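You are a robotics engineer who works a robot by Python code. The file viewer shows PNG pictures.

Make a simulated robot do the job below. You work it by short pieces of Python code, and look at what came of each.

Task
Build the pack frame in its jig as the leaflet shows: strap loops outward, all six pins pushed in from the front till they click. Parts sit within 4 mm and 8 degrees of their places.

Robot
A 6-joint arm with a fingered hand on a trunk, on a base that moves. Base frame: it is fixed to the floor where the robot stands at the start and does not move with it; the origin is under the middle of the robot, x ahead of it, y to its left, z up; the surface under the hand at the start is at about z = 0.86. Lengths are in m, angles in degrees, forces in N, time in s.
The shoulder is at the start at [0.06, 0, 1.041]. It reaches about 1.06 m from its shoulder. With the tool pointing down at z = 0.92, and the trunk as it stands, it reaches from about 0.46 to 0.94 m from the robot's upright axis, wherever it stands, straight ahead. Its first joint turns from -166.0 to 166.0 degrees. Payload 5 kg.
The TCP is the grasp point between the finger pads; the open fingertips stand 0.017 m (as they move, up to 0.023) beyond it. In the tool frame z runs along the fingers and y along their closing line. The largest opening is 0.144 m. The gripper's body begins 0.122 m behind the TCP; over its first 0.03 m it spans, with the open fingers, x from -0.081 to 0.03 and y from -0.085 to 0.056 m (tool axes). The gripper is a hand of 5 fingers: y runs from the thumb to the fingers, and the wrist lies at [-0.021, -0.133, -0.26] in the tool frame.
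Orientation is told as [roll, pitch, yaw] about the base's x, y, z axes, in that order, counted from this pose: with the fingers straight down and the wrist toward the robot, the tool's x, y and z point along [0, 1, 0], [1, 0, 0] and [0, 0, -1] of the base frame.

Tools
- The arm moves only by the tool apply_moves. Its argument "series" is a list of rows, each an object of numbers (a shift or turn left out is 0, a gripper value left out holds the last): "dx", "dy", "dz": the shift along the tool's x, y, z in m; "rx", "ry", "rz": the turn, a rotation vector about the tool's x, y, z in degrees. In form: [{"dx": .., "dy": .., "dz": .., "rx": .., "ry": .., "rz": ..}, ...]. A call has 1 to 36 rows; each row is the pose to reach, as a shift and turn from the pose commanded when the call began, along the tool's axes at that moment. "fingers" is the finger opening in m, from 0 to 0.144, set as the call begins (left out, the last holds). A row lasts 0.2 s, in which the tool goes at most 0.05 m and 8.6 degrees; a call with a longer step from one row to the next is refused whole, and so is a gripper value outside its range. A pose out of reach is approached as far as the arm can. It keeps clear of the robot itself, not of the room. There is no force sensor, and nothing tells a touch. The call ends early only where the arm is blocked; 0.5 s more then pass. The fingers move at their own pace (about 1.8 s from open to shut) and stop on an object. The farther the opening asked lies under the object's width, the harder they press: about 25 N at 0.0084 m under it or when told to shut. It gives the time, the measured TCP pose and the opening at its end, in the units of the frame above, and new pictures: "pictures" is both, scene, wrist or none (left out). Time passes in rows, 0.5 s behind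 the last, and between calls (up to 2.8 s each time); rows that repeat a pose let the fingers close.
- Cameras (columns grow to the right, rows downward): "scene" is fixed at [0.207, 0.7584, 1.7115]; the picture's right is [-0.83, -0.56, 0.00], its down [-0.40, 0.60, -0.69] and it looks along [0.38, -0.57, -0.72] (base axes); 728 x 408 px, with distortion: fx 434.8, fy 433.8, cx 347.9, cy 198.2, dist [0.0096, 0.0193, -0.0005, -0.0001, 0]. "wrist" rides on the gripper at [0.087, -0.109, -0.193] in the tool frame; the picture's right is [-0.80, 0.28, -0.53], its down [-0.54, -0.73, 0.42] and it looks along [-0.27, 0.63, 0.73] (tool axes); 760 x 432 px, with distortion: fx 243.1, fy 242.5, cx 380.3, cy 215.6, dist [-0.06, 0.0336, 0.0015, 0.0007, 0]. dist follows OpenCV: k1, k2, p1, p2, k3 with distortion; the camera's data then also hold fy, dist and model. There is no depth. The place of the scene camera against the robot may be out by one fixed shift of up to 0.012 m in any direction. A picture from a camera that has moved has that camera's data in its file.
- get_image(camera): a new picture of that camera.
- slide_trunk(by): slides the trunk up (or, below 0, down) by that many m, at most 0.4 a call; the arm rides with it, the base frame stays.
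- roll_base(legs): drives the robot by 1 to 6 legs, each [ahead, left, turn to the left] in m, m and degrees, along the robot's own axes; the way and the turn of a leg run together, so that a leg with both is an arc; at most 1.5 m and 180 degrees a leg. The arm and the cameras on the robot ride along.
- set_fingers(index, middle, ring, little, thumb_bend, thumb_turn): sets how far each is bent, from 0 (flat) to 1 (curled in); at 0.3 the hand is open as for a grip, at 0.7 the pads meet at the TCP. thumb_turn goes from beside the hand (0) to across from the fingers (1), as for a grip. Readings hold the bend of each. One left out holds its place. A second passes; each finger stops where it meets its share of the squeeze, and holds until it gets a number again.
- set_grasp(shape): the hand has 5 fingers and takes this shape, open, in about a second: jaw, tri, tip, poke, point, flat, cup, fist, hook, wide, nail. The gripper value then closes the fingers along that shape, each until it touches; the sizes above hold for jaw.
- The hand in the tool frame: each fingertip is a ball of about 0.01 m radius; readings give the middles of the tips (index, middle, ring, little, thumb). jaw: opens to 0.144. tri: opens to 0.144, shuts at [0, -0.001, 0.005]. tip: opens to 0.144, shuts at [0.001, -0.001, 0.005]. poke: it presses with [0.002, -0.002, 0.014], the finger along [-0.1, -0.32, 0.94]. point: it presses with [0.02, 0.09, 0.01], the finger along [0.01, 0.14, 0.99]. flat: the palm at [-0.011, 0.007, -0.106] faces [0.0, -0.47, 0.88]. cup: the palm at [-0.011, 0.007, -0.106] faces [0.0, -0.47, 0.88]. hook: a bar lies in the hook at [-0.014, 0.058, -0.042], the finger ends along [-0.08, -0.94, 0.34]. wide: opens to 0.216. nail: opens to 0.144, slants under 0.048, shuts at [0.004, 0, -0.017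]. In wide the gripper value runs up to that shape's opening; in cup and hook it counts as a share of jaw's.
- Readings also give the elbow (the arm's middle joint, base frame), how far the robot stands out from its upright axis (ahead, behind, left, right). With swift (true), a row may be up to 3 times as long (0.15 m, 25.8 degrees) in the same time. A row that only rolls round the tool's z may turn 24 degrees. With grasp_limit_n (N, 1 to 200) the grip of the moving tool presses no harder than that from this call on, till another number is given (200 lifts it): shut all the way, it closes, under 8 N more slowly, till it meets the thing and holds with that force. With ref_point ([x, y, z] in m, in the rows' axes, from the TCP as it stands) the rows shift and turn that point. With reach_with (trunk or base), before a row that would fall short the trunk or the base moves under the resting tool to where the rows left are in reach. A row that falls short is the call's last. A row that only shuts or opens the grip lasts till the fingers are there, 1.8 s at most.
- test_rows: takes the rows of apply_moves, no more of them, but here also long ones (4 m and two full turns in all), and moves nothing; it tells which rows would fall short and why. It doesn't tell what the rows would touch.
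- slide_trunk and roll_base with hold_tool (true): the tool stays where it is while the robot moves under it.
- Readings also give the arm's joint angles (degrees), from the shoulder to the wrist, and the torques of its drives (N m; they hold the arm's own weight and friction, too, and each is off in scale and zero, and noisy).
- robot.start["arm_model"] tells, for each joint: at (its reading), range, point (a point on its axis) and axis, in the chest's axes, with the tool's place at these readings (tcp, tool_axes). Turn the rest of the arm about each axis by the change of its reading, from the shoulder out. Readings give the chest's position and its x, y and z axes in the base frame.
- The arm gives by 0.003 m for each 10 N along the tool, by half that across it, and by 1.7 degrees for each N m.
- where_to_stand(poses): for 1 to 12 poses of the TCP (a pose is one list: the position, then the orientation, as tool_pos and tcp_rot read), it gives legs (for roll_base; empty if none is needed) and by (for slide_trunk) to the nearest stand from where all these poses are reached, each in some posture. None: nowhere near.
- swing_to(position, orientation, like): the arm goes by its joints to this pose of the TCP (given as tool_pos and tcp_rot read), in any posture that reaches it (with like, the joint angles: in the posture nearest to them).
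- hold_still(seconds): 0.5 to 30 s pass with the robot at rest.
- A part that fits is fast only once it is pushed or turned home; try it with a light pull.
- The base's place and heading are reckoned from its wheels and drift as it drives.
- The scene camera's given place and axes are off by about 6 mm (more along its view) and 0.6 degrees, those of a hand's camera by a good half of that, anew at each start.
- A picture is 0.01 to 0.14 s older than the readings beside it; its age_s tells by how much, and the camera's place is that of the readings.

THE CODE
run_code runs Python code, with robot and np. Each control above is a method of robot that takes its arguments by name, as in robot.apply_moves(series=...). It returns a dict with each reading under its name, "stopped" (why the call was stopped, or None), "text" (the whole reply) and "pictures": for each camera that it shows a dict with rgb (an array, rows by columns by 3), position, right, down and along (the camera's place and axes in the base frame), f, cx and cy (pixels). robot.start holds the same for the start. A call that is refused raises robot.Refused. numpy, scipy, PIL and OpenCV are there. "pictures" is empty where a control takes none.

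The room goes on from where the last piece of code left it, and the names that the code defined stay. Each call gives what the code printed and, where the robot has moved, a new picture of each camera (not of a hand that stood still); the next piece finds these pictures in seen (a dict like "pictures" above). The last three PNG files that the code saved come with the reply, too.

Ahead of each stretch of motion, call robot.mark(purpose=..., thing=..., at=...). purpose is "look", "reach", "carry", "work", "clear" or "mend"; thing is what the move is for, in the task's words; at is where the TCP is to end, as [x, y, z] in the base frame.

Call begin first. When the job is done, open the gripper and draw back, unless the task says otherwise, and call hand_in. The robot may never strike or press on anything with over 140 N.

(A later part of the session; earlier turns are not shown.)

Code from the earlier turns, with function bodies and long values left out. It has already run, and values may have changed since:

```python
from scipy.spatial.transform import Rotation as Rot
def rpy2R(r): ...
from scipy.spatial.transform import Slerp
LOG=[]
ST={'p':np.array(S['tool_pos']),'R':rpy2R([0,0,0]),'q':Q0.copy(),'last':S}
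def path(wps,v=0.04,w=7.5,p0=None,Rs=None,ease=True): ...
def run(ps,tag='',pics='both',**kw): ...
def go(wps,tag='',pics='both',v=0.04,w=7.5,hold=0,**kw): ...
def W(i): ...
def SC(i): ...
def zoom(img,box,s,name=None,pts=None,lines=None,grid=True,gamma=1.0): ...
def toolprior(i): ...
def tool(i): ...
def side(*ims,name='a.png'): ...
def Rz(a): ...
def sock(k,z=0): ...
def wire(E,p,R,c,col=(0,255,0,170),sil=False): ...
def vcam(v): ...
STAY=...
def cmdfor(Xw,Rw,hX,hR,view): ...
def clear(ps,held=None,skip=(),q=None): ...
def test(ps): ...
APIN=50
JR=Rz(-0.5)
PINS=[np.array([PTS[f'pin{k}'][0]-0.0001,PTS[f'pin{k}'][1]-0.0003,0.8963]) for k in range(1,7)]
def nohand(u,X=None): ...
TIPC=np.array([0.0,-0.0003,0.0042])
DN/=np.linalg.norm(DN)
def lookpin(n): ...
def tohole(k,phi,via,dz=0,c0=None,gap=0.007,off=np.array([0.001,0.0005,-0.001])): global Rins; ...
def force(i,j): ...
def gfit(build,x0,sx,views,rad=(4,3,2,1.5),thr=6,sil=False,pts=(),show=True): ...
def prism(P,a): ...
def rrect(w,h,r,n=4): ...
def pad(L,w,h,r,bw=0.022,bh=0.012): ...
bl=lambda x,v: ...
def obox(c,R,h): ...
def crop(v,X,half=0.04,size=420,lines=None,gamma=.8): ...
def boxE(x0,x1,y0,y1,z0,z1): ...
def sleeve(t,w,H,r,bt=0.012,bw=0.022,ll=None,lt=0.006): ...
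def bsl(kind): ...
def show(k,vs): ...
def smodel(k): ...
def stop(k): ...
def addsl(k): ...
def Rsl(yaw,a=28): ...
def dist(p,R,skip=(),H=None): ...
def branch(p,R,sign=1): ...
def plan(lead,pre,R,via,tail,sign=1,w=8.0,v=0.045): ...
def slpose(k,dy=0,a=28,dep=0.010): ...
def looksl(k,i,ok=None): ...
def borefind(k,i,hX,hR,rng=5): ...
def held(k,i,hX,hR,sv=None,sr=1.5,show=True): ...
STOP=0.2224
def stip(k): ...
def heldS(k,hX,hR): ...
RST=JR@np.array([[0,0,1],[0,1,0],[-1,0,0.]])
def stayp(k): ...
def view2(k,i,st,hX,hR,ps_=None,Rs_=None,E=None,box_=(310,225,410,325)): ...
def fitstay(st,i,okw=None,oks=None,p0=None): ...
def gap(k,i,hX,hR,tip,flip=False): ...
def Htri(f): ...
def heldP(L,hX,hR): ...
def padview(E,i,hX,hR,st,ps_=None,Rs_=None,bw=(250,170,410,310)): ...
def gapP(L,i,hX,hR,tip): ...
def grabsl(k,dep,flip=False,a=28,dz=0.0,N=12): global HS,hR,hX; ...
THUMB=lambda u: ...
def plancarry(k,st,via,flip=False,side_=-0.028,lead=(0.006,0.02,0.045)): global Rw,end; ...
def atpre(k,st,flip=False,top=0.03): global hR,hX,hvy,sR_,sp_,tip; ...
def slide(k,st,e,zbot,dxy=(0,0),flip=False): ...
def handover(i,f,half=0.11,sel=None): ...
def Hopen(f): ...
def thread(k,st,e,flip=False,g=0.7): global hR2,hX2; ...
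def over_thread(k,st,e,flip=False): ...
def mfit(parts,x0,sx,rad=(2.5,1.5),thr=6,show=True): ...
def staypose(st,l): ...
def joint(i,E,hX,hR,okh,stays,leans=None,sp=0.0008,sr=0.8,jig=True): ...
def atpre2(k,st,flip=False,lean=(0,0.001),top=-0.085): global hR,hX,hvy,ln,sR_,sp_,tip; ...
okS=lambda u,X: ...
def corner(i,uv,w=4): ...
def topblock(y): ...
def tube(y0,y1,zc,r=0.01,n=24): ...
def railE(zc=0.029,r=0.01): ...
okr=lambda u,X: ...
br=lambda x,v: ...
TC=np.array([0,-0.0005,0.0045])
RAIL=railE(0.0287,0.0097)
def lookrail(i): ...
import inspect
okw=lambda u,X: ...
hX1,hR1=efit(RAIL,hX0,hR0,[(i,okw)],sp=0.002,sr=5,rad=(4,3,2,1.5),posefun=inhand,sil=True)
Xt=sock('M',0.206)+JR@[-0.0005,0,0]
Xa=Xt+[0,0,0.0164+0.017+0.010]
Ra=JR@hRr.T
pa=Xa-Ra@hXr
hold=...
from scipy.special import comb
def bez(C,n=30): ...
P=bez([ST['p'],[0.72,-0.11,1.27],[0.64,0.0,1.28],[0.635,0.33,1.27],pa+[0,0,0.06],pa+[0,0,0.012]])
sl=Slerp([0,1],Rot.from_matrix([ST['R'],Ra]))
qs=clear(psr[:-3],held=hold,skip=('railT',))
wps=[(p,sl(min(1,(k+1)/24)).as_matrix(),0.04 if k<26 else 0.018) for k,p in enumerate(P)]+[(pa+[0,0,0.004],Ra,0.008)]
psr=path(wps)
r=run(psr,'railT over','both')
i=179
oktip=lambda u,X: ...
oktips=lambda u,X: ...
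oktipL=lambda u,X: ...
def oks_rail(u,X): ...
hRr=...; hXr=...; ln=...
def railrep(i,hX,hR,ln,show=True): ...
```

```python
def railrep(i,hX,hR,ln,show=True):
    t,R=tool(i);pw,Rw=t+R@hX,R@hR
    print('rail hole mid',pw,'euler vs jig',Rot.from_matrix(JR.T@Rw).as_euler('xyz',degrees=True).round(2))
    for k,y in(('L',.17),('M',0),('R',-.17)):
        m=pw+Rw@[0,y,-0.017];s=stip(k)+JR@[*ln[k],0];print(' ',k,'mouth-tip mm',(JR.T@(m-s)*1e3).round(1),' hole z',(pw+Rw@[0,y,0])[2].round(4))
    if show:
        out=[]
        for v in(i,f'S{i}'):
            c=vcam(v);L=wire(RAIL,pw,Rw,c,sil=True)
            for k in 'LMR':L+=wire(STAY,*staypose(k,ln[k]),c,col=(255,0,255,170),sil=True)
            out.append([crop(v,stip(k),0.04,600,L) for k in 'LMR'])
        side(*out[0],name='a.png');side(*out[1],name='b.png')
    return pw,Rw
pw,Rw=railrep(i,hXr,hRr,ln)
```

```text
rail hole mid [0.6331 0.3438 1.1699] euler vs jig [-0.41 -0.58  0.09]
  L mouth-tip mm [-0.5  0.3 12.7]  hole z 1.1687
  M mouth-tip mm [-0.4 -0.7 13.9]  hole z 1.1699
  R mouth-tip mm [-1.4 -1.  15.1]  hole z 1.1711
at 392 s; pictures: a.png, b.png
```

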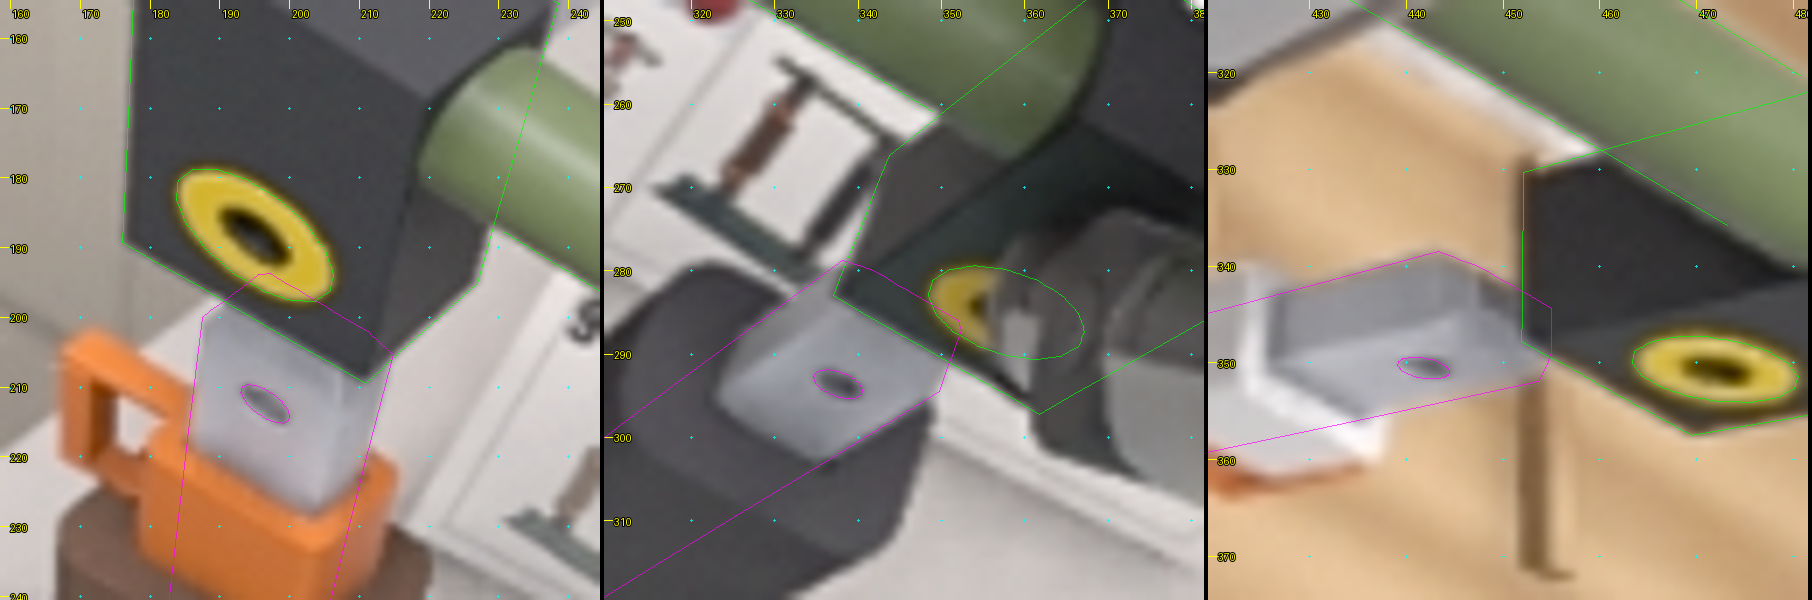

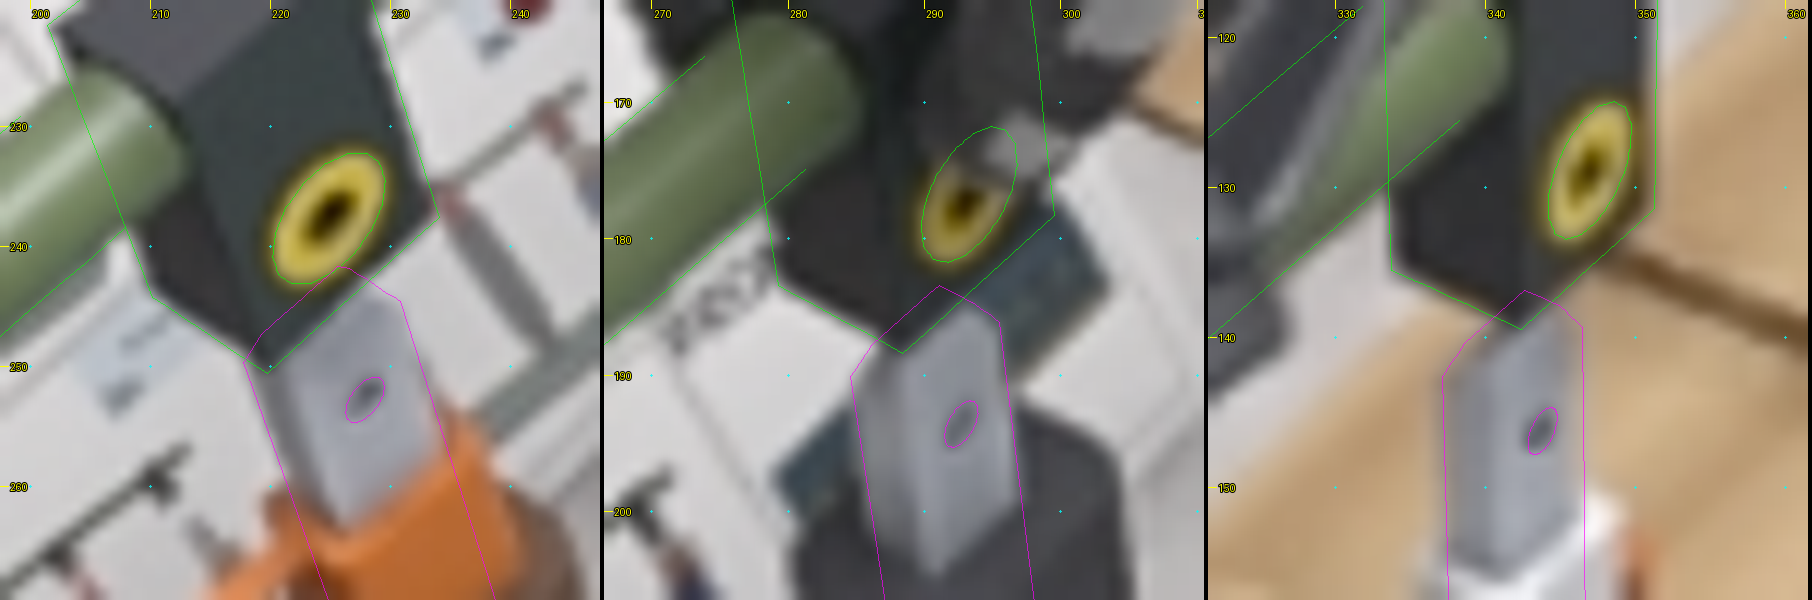

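```python
Xw=sock('M',0.206)+JR@[-0.0008,0.0005,0.0164+0.017+0.002];Rw=JR@Rz(0.2)
pc,Rc=cmdfor(Xw,Rw,hXr,hRr,179);print(pc-ST['p'])
robot.mark(purpose='carry',thing='top rail',at=pc.tolist())
r=go([(pc,Rc,0.006)],'railT mouth','both');i=len(LOG)-1
hXr,hRr,ln=joint(i,RAIL,hXr,hRr,(okw,oks_rail),{k:(lambda u,X:nohand(u) and 0.088<(RST@X)[2]<0.112,lambda u,X:0.088<(RST@X)[2]<0.112) for k in 'LMR'},leans=ln,sp=0.0004,sr=0.4)
pw,Rw_=railrep(i,hXr,hRr,ln);print(force(i,179))
```

```text
[ 0.0012  0.0001 -0.0119]
#180 t=392.9 stop=None pos=[0.6354, 0.3417, 1.1885] rot=[-0.2, -7.9, 0.5] err_mm=[-1.4 -1.8  1.4] err_deg=[ 0.08 -0.02 -0.2 ] open=0.0163 q=[-38.2, 11.2, 0.0, 77.5, -49.4, 67.1, 28.3] tq=[-0.14, -25.03, 0.46, -18.0, -1.77, -2.46, 0.03] chest=[0.0016, 0.0021, 1.0405]
Traceback (most recent call last):
  File "code185", line 5, in <module>
    hXr,hRr,ln=joint(i,RAIL,hXr,hRr,(okw,oks_rail),{k:(lambda u,X:nohand(u) and 0.088<(RST@X)[2]<0.112,lambda u,X:0.088<(RST@X)[2]<0.112) for k in 'LMR'},leans=ln,sp=0.0004,sr=0.4)
               ~~~~~^^^^^^^^^^^^^^^^^^^^^^^^^^^^^^^^^^^^^^^^^^^^^^^^^^^^^^^^^^^^^^^^^^^^^^^^^^^^^^^^^^^^^^^^^^^^^^^^^^^^^^^^^^^^^^^^^^^^^^^^^^^^^^^^^^^^^^^^^^^^^^^^^^^^^^^^^^^^^^^^
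  File "code151", line 42, in joint
    TP.pop(i,None);t,R=toolprior(i);sv=f'S{i}'
                       ~~~~~~~~~^^^
  File "code7", line 12, in toolprior
    r=LOG[i]['r'];p=W(i);R1=rpy2R(r['tcp_rot']);R2=Rc(p)@MR.T
                                                   ~~^^^
TypeError: 'numpy.ndarray' object is not callable
at 393 s; pictures: scene, wrist
```

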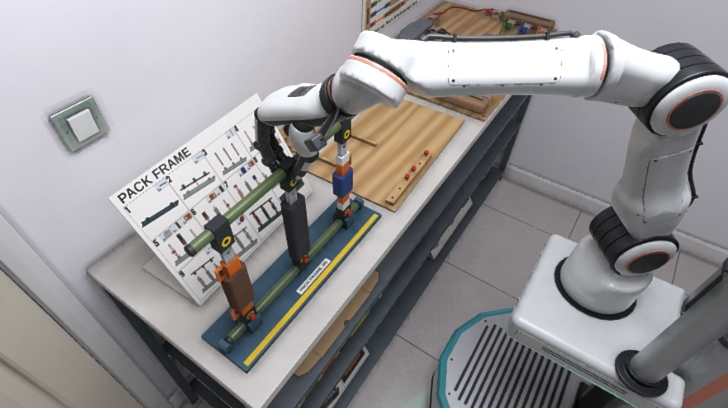

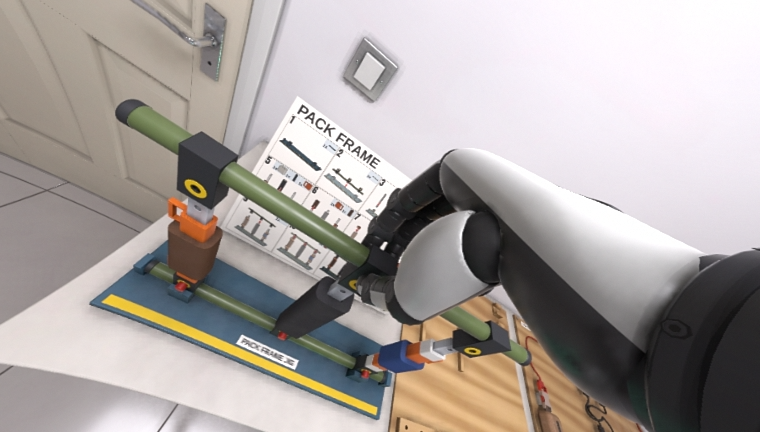

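```python
Rcmd=Rc
def Rc(p): return np.c_[p['right'],p['down'],p['along']]
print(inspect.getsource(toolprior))
import types,dis
def gnames(co):
    s={x.argval for x in dis.get_instructions(co) if x.opname=='LOAD_GLOBAL'}
    for c_ in co.co_consts:
        if isinstance(c_,types.CodeType): s|=gnames(c_)
    return s
used={}
for n_,v_ in list(globals().items()):
    if isinstance(v_,types.FunctionType) and v_.__globals__ is globals():
        for g_ in gnames(v_.__code__): used.setdefault(g_,[]).append(n_)
mine='P sl hold D ax Xt Xa Ra pa w1 w2 w3 w4 g1 g2 g3 t R hX hR f ps qs ln Rw pw Xw pc p0 ztop okw i r p_ R_ wps psr hX0 hR0 hX1 hR1 hXr hRr bez oktip oktips Rw_ k'.split()
print({m:used[m] for m in mine if m in used})
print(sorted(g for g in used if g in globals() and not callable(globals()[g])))
```

```text
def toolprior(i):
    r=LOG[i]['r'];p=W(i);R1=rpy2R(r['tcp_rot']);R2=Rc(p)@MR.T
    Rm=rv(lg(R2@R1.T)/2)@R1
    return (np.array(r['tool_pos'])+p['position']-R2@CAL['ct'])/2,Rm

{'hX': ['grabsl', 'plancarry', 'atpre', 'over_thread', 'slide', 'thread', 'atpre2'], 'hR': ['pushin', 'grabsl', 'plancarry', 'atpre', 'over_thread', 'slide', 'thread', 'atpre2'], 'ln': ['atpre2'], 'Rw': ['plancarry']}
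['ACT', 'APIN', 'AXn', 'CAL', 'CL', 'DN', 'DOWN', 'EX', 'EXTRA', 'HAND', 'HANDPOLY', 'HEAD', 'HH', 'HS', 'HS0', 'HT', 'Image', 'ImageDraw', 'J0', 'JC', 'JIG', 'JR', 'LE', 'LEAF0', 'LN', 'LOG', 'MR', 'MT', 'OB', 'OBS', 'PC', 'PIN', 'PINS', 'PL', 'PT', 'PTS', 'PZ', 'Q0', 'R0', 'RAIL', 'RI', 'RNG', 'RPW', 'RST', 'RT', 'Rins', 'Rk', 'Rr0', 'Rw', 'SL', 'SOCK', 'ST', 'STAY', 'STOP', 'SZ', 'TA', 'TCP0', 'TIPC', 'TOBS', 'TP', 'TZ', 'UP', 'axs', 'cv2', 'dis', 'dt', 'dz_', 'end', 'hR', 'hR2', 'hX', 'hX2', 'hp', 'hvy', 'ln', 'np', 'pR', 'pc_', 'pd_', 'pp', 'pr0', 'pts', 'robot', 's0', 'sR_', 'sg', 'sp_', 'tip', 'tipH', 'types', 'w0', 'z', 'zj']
at 393 s; pictures: none, as the robot has not moved
```

```python
i=180
okst={k:(lambda u,X:nohand(u) and 0.088<(RST@X)[2]<0.112,lambda u,X:0.088<(RST@X)[2]<0.112) for k in 'LMR'}
hXr,hRr,ln=joint(i,RAIL,hXr,hRr,(okw,oks_rail),okst,leans=ln,sp=0.0004,sr=0.4)
pw,Rw_=railrep(i,hXr,hRr,ln);print(force(i,179))
```

```text
mfit [(180, 273, 0.13), ('S180', 132, 0.11), (180, 249, 0.14), (180, 13, 0.25), ('S180', 5, 0.13), (180, 6, 0.38), ('S180', 5, 0.31), (180, 4, 0.3), ('S180', 6, 0.13)] 
  x/sx [ 0.   0.5 -0.7 -0.7 -0.2  0.5  0.   0.1 -0.1 -0.2 -0.2  0.  -0.  -0.1  0.1  0.2  0.3  0. ]
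  leans mm {'L': [-1.4, -0.3], 'M': [-1.1, 0.9], 'R': [0.7, 1.1]}
rail hole mid [0.6341 0.3434 1.1581] euler vs jig [ 0.12 -0.06  0.12]
  L mouth-tip mm [0.4 0.1 2.5]  hole z 1.1585
  M mouth-tip mm [ 0.5 -1.1  2.1]  hole z 1.1581
  R mouth-tip mm [-1.  -1.3  1.7]  hole z 1.1577
(array([ 0.2757,  0.1653, -0.6666]), array([ 0.12,  0.11, -0.08, -0.25,  0.03,  0.01, -0.11]))
at 393 s; pictures: a.png, b.png
```

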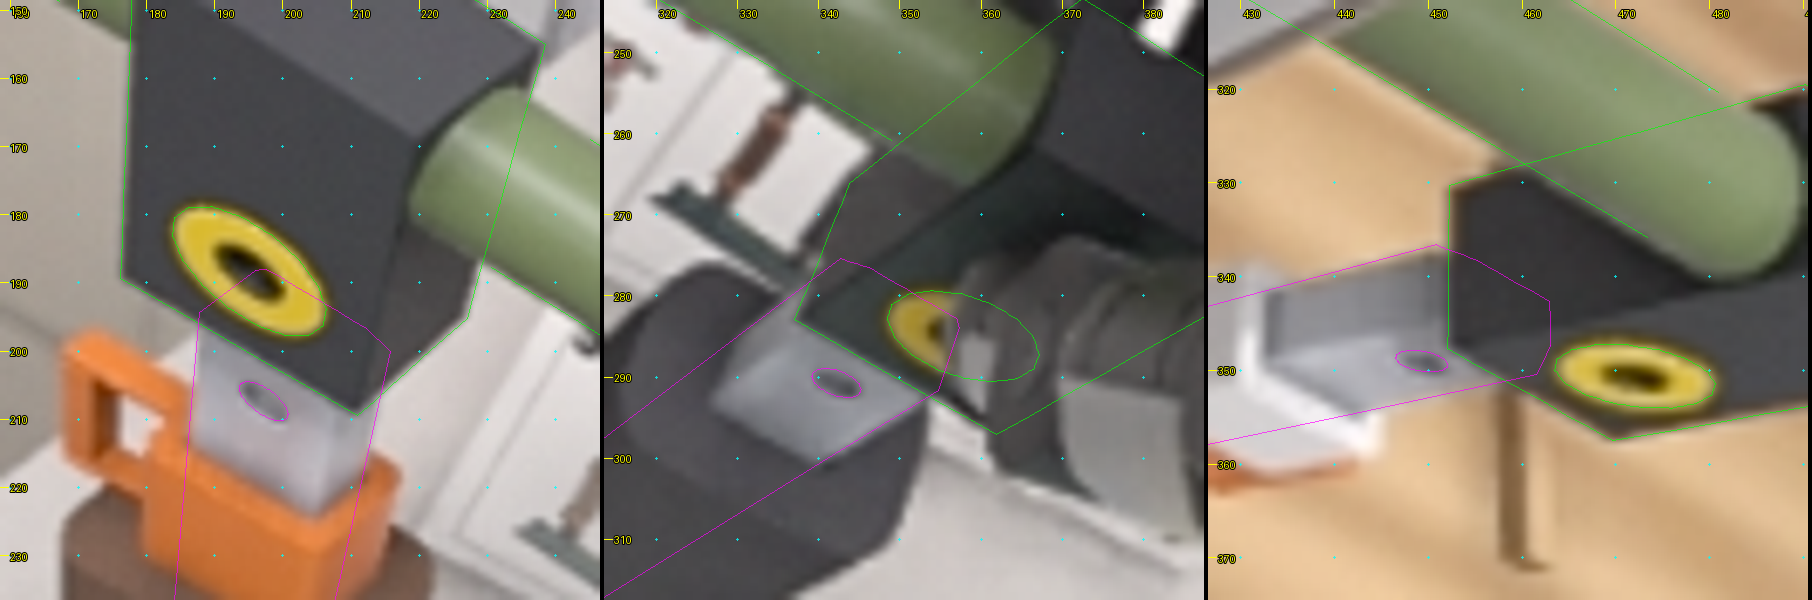

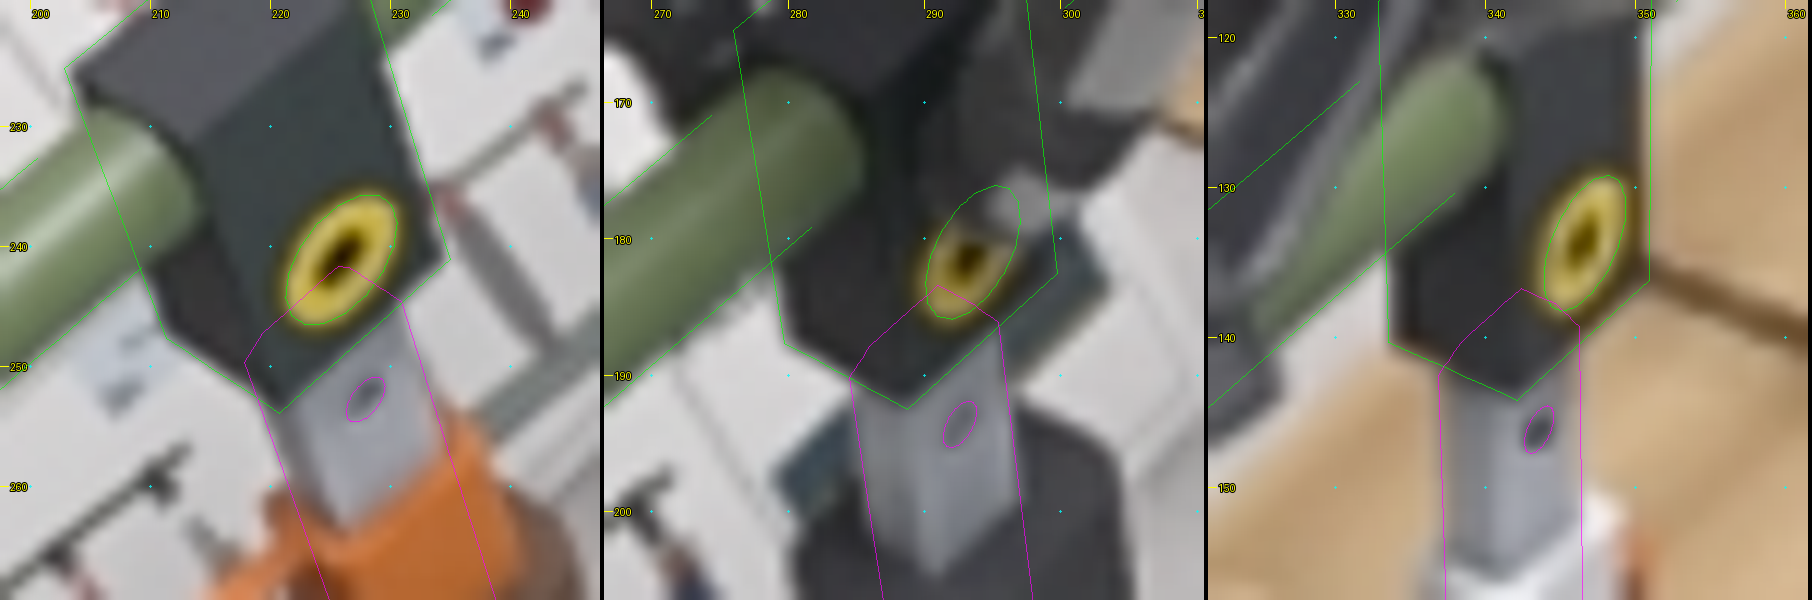

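```python
pc=ST['p']+[0,0.0007,-0.012]
robot.mark(purpose='carry',thing='top rail',at=pc.tolist())
r=go([(pc,Rz(0.12)@ST['R'],0.004)],'railT in','both');i=len(LOG)-1
print(force(i,180))
okst={k:(lambda u,X:nohand(u) and 0.085<(RST@X)[2]<0.100,lambda u,X:0.085<(RST@X)[2]<0.100) for k in 'LMR'}
hXr,hRr,ln=joint(i,RAIL,hXr,hRr,(okw,oks_rail),okst,leans=ln,sp=0.0008,sr=1.0)
pw,Rw_=railrep(i,hXr,hRr,ln)
```

```text
#181 t=394.1 stop=None pos=[0.6362, 0.3436, 1.1758] rot=[-0.2, -7.9, 0.5] err_mm=[-0.6 -0.6  0.7] err_deg=[ 0.08 -0.02 -0.32] open=0.0164 q=[-38.2, 11.3, 0.0, 79.1, -49.5, 65.4, 29.9] tq=[0.21, -25.26, 0.45, -18.6, -1.82, -2.37, -0.04] chest=[0.0016, 0.0021, 1.0404]
(array([-0.4399, -0.5809,  0.5372]), array([-0.17, -0.22,  0.01,  0.44, -0.04, -0.03,  0.04]))
mfit [(181, 288, 0.13), ('S181', 127, 0.16), (181, 254, 0.15), (181, 5, 0.19), ('S181', 1, 0.3), (181, 4, 0.19), ('S181', 2, 0.22), (181, 4, 0.14), ('S181', 2, 0.2)] 
  x/sx [ 0.2 -0.3 -0.6 -0.7 -0.4  0.3  0.1  0.1  0.1 -0.1 -0.3  0.1  0.8  0.1  0.6  0.1 -0.1 -0. ]
  leans mm {'L': [0.2, -0.2], 'M': [0.1, 1.0], 'R': [0.6, 1.0]}
rail hole mid [0.6354 0.3446 1.146 ] euler vs jig [-0.17 -0.17 -0.06]
  L mouth-tip mm [  0.7   1.2 -10.5]  hole z 1.1455
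  M mouth-tip mm [  0.5  -0.  -10. ]  hole z 1.146
  R mouth-tip mm [-0.1 -0.1 -9.5]  hole z 1.1465
at 394 s; pictures: scene, wrist, a.png, b.png
```

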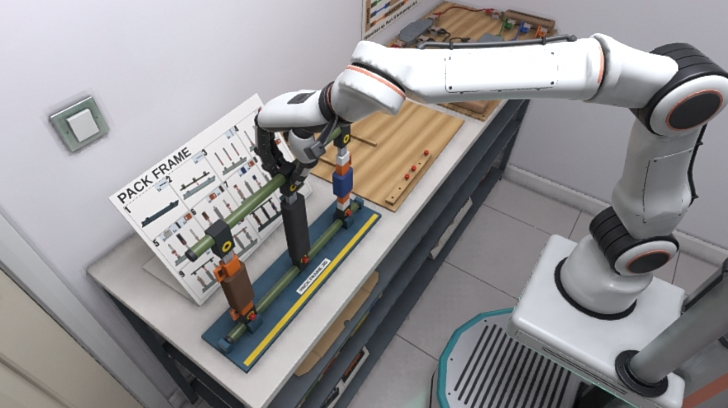

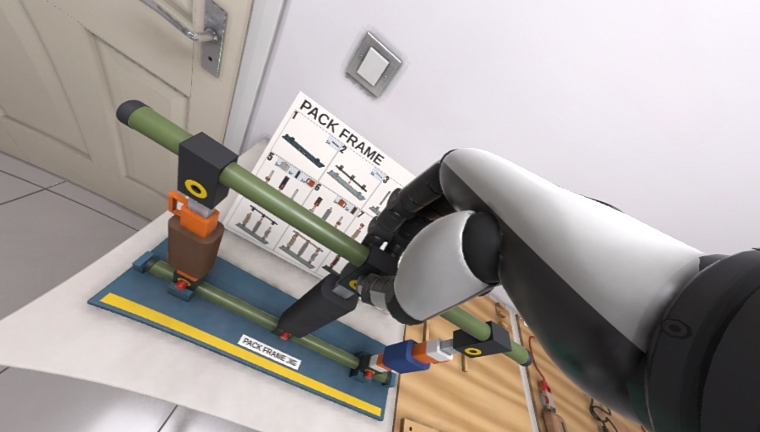

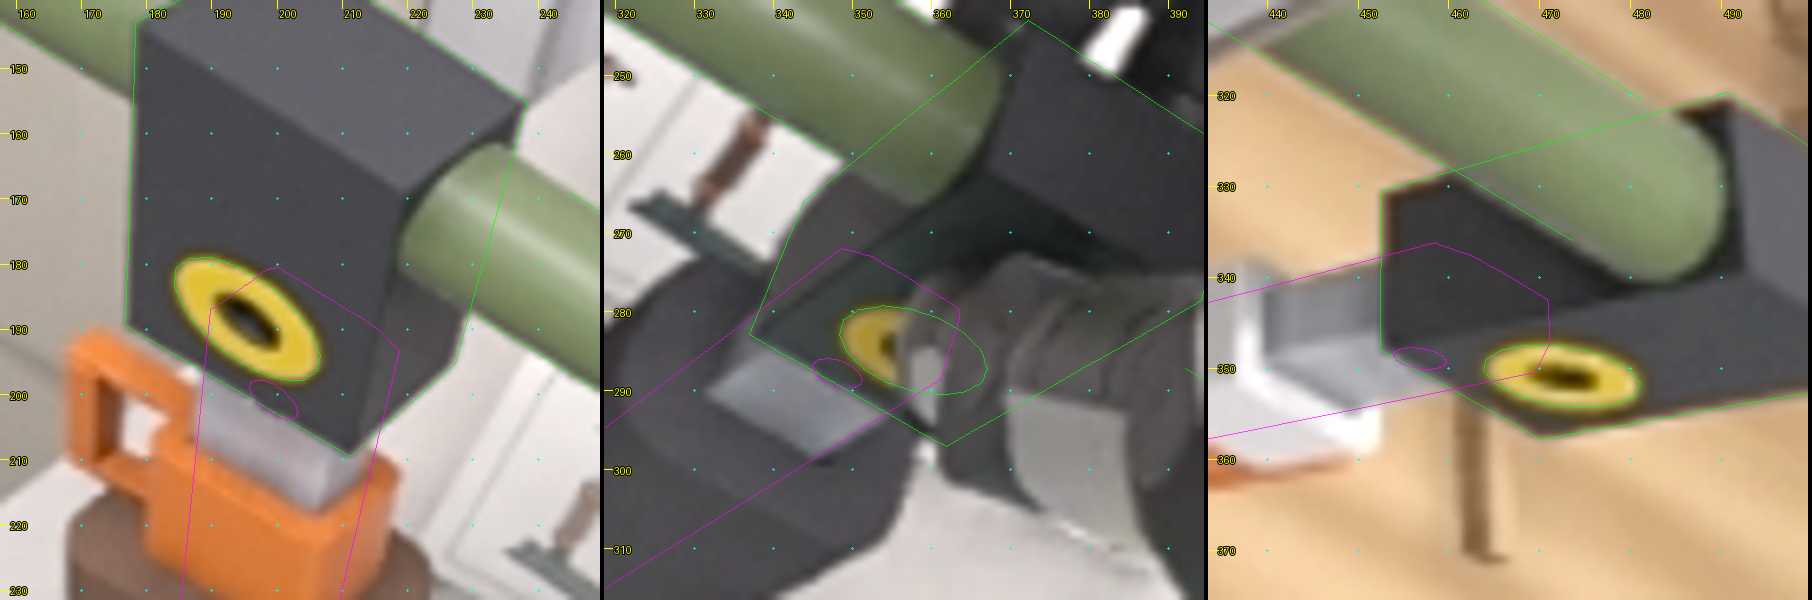

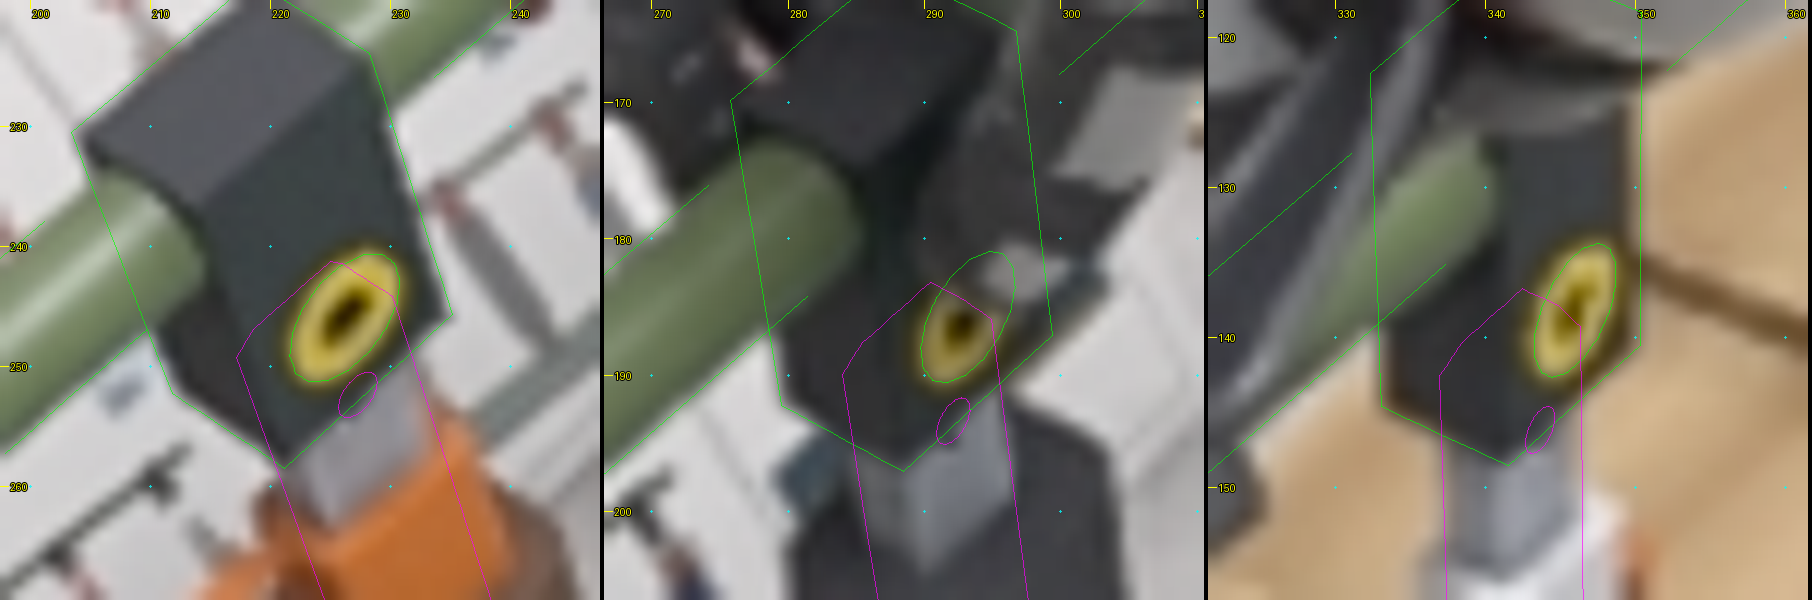

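```python
pc=ST['p']+[-0.0005,-0.0005,-0.0234-0.003]
robot.mark(purpose='work',thing='top rail',at=pc.tolist())
r=go([(pc+[0,0,0.005],None,0.007),(pc,None,0.003)],'railT seat','both');i=len(LOG)-1
print(force(i,181))
hXr,hRr,_=joint(i,RAIL,hXr,hRr,(okw,oks_rail),{},sp=0.001,sr=1.0)
pw,Rw_=railrep(i,hXr,hRr,ln)
```

```text
#182 t=395.6 stop=None pos=[0.6342, 0.3426, 1.1507] rot=[-0.2, -7.9, 0.5] err_mm=[-2.1 -1.1  2. ] err_deg=[ 0.08 -0.02 -0.32] open=0.0164 q=[-38.2, 10.7, 0.0, 83.3, -49.8, 61.7, 33.5] tq=[-0.05, -24.43, 0.18, -18.81, -1.62, -1.92, -0.15] chest=[0.0015, 0.0021, 1.0405]
(array([-1.6118, -0.4753, -0.5245]), array([-0.02, -0.66,  0.27,  0.86, -0.  , -0.08,  0.05]))
mfit [(182, 277, 0.17), ('S182', 124, 0.16), (182, 263, 0.14)] 
  x/sx [ 0.3  0.3 -0.6 -0.3 -0.4  0.3  0.  -0.1  0.1  0.   0.   0.1]
  leans mm {}
rail hole mid [0.6338 0.3433 1.1209] euler vs jig [-0.09 -0.2  -0.13]
  L mouth-tip mm [ -0.7  -0.1 -35.4]  hole z 1.1206
  M mouth-tip mm [ -1.1  -1.3 -35.1]  hole z 1.1209
  R mouth-tip mm [ -1.9  -1.4 -34.8]  hole z 1.1212
at 396 s; pictures: scene, wrist, a.png, b.png
```

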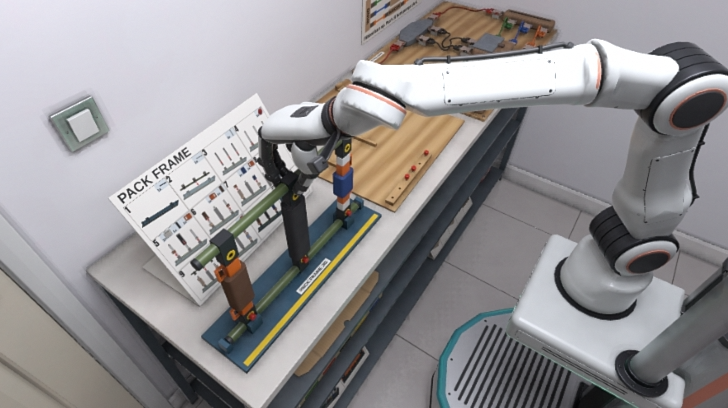

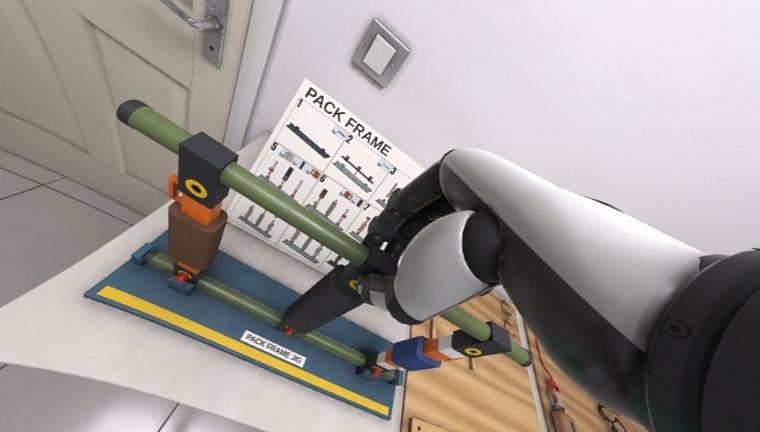

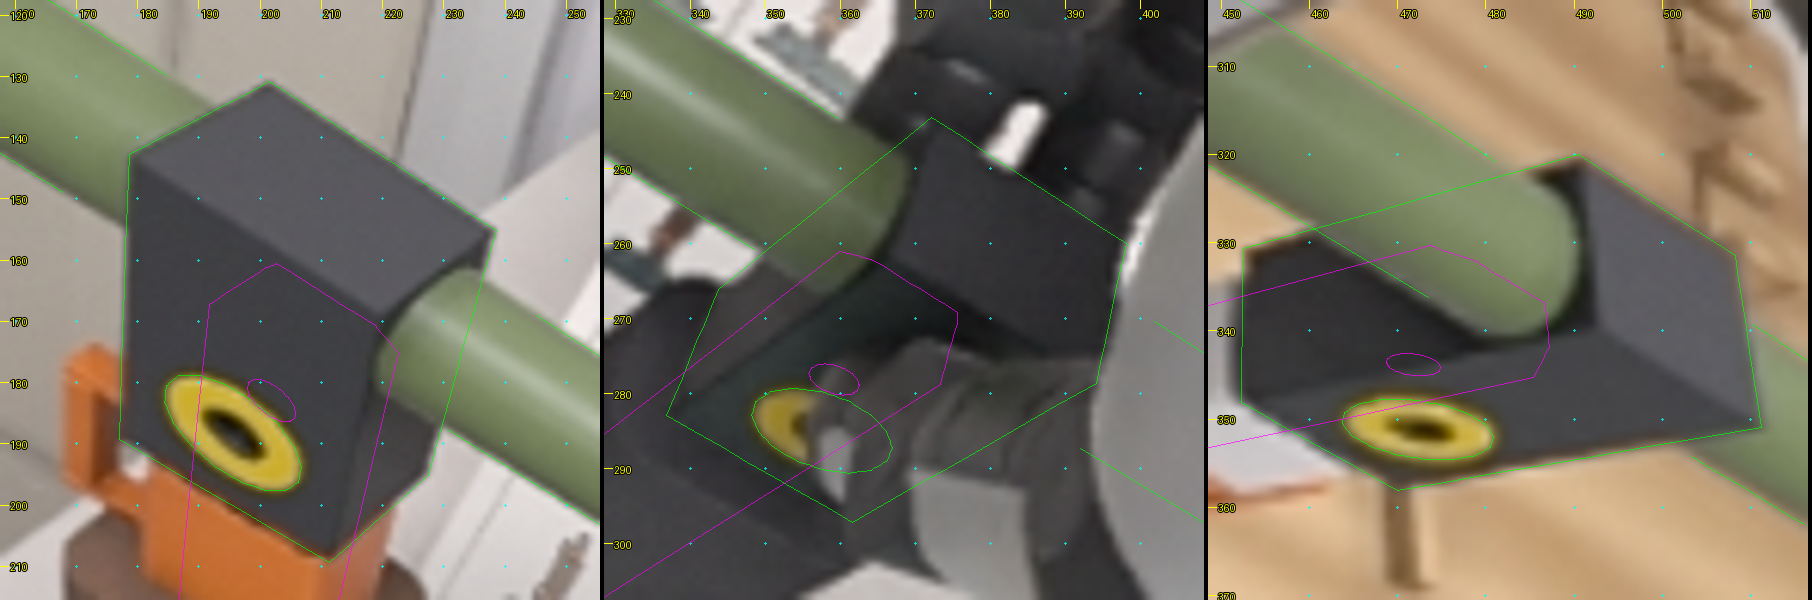

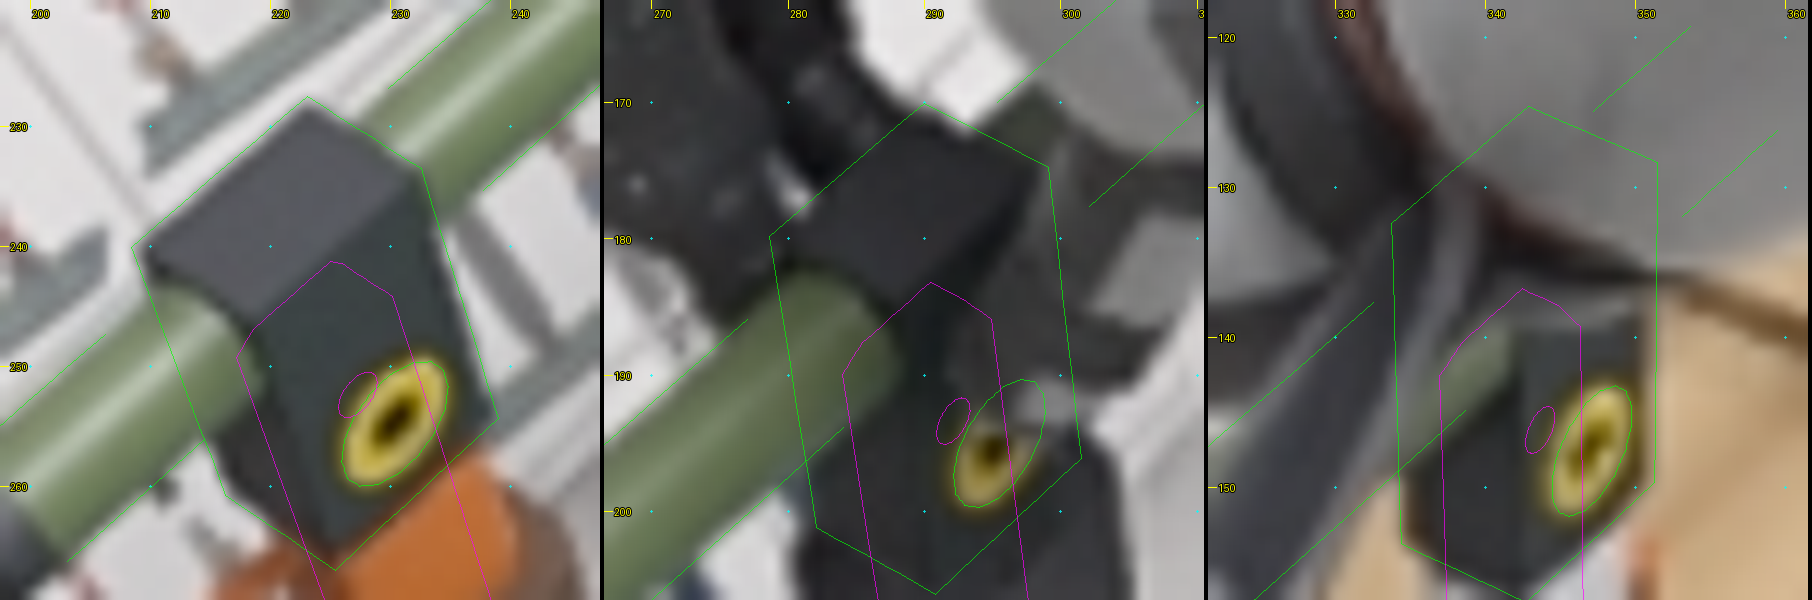

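```python
pc=ST['p']+[0.0005,0,-0.004]
robot.mark(purpose='work',thing='top rail',at=pc.tolist())
r=go([(pc,None,0.002)],'railT press','both');i=len(LOG)-1
print(force(i,181),force(i,182))
hXr,hRr,_=joint(i,RAIL,hXr,hRr,(okw,oks_rail),{},sp=0.001,sr=1.0)
pw,Rw_=railrep(i,hXr,hRr,ln,show=False);print(hXr)
```

```text
#183 t=396.6 stop=None pos=[0.6361, 0.3431, 1.1506] rot=[-0.2, -8.1, 0.6] err_mm=[-0.7 -0.6  5.9] err_deg=[ 0.09 -0.22 -0.22] open=0.0171 q=[-38.2, 10.8, 0.0, 83.4, -49.7, 61.3, 33.7] tq=[0.01, -20.5, 1.19, -13.91, -1.25, -1.24, -0.17] chest=[0.0011, 0.0019, 1.0406]
(array([-0.9714, -0.7448, -7.3764]), array([ 0.3 , -0.01, -0.74, -0.29,  0.08, -0.  , -0.03])) (array([ 0.644 , -0.2665, -6.8538]), array([ 0.31,  0.65, -1.01, -1.15,  0.08,  0.08, -0.09]))
mfit [(183, 278, 0.18), ('S183', 124, 0.15), (183, 263, 0.14)] 
  x/sx [ 0.3 -0.5 -0.6 -0.4 -0.5 -0.  -0.1  0.  -0.4  0.1 -0.   0. ]
  leans mm {}
rail hole mid [0.6351 0.3439 1.121 ] euler vs jig [-0.07 -0.28 -0.09]
  L mouth-tip mm [  0.5   0.5 -35.2]  hole z 1.1208
  M mouth-tip mm [  0.3  -0.7 -35. ]  hole z 1.121
  R mouth-tip mm [ -0.4  -0.8 -34.8]  hole z 1.1212
[ 0.0005 -0.0052  0.0284]
at 397 s; pictures: scene, wrist
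```

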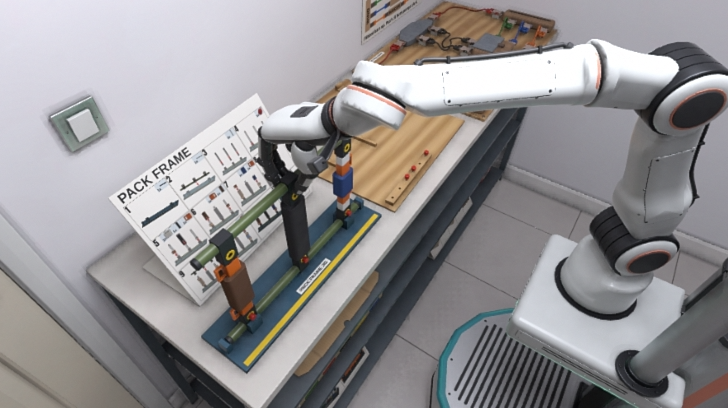

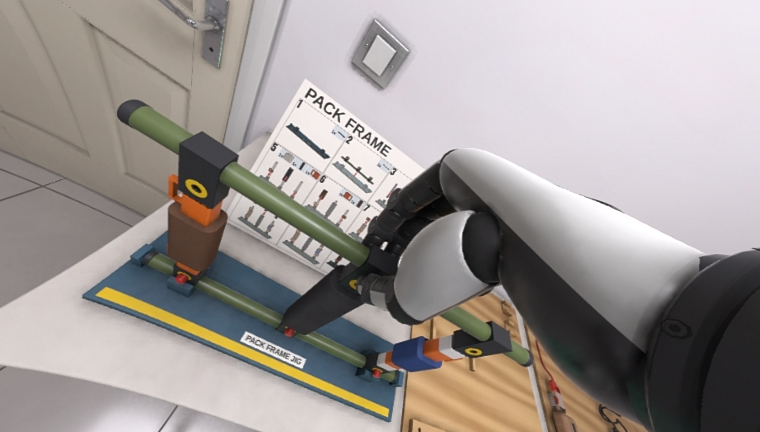

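```python
print(TIPC,TC,DN,APIN,PINS)
for j,L_ in enumerate(LOG):
    if 25<j<110: print(j,L_['tag'],L_['r']['tool_pos'],end=' | ')
zoom(W(183)['rgb'],(110,225,230,325),10,'a.png',gamma=.7)
zoom(SC(183)['rgb'],(205,285,285,365),14,'b.png',gamma=.7)
```

```text
[ 0.     -0.0003  0.0042] [ 0.     -0.0005  0.0045] [ 0.755 -0.1    0.648] 50 [array([0.5706, 0.0359, 0.8963]), array([ 0.5718, -0.0041,  0.8963]), array([ 0.5729, -0.0442,  0.8963]), array([ 0.5739, -0.0842,  0.8963]), array([ 0.575 , -0.1242,  0.8963]), array([ 0.5759, -0.1641,  0.8963])]
26 liftB [0.6489, -0.2874, 0.9567] | 27 downB2 [0.6507, -0.2885, 0.8922] | 28 offB [0.6501, -0.2854, 0.9078] | 29 downB3 [0.6613, -0.2666, 0.8866] | 30 gripB [0.6624, -0.267, 0.8888] | 31 tryB [0.6621, -0.2667, 0.897] | 32 setB [0.6627, -0.2677, 0.8903] | 33 grip [0.6614, -0.2679, 0.8891] | 34 upB [0.6826, -0.2675, 0.9392] | 35 nail [0.6826, -0.2676, 0.9389] | 36 nailopen [0.6821, -0.2676, 0.9243] | 37 downB4 [0.6662, -0.2701, 0.8651] | 38 downB5 [0.6642, -0.2683, 0.862] | 39 nailB [0.6644, -0.2664, 0.8621] | 40 tryB2 [0.6656, -0.2669, 0.8767] | 41 liftB2 [0.6646, -0.2676, 0.928] | 42 toM [0.6429, 0.3436, 1.1158] | 43 mouthM [0.6455, 0.3445, 1.0744] | 44 inM [0.645, 0.3465, 1.038] | 45 relM [0.6451, 0.3454, 1.0351] | 46 overC [0.6625, -0.3663, 0.9223] | 47 downC [0.6631, -0.3677, 0.8626] | 48 nailC [0.6637, -0.3674, 0.8607] | 49 tryC [0.6634, -0.3665, 0.8789] | 50 toR [0.642, 0.1736, 1.1298] | 51 mouthR [0.6464, 0.1766, 1.0999] | 52 inR [0.6455, 0.1746, 1.0605] | 53 relR [0.645, 0.1759, 1.0587] | 54 overP1 [0.5698, 0.039, 0.9654] | 55 tip [0.5699, 0.039, 0.9653] | 56 nearP1 [0.57, 0.0393, 0.9267] | 57 atP1 [0.5712, 0.039, 0.8949] | 58 gripP1 [0.5711, 0.0389, 0.895] | 59 liftP1 [0.5703, 0.0393, 0.9361] | 60 prePinL [0.5786, 0.5129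, 0.9192] | 61 mouthPL [0.5938, 0.5147, 0.9214] | 62 inPL [0.6059, 0.5145, 0.9204] | 63 inPL2 [0.6058, 0.5148, 0.9193] | 64 unload [0.6055, 0.5143, 0.9191] | 65 relPL [0.6061, 0.5149, 0.919] | 66 behindPL [0.5866, 0.5141, 0.9175] | 67 closePL [0.5861, 0.5136, 0.9175] | 68 pushPL [0.6039, 0.5144, 0.9217] | 69 offPL [0.5748, 0.5134, 0.922] | 70 nearP2 [0.5692, -0.0022, 0.9248] | 71 atP2 [0.5723, -0.0007, 0.8947] | 72 gripP [0.5721, -0.0011, 0.8947] | 73 liftP [0.5718, -0.0002, 0.9344] | 74 prePinM [0.5887, 0.3439, 0.9184] | 75 mouthPM [0.5967, 0.3453, 0.9207] | 76 inPM [0.6036, 0.3437, 0.9188] | 77 inPM2 [0.6085, 0.344, 0.9194] | 78 relPM [0.609, 0.3442, 0.919] | 79 behindPM [0.5877, 0.3456, 0.9205] | 80 closePM [0.5881, 0.3452, 0.9205] | 81 pushPM [0.6014, 0.3422, 0.9209] | 82 pushPM2 [0.6024, 0.3451, 0.9197] | 83 offPM [0.5712, 0.3479, 0.9191] | 84 nearP3 [0.5706, -0.0423, 0.9238] | 85 atP3 [0.5726, -0.0401, 0.9083] | 86 nearP5 [0.5744, -0.1212, 0.923] | 87 atP5 [0.5738, -0.1235, 0.8959] | 88 gripP [0.5738, -0.1235, 0.8962] | 89 liftP [0.5728, -0.1211, 0.9358] | 90 prePinR [0.5866, 0.1729, 0.922] | 91 mouthPR [0.592, 0.1722, 0.9182] | 92 inPR [0.601, 0.1741, 0.9209] | 93 inPR2 [0.6031, 0.1741, 0.9202] | 94 relPR [0.6049, 0.1758, 0.9205] | 95 behindPR [0.5829, 0.1748, 0.9183] | 96 closePR [0.5831, 0.1747, 0.9182] | 97 pushPR [0.6014, 0.1741, 0.9195] | 98 offPR [0.5753, 0.1771, 0.9191] | 99 atO4 [0.6952, -0.3306, 0.8922] | 100 gripO4 [0.6952, -0.3308, 0.8941] | 101 preO4 [0.6331, 0.4816, 1.171] | 102 overO4 [0.6338, 0.5112, 1.1641] | 103 onO4 [0.6339, 0.511, 1.1447] | 104 downO4 [0.6346, 0.5088, 0.9611] | 105 relO4 [0.6345, 0.5087, 0.9613] | 106 upL [0.6358, 0.5011, 1.1905] | 107 tri [0.6359, 0.5013, 1.1901] | 108 atBlack [0.6944, -0.1709, 0.8895] | 109 gripBlack [0.6944,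 -0.171, 0.8894] |
at 397 s; pictures: a.png, b.png
```

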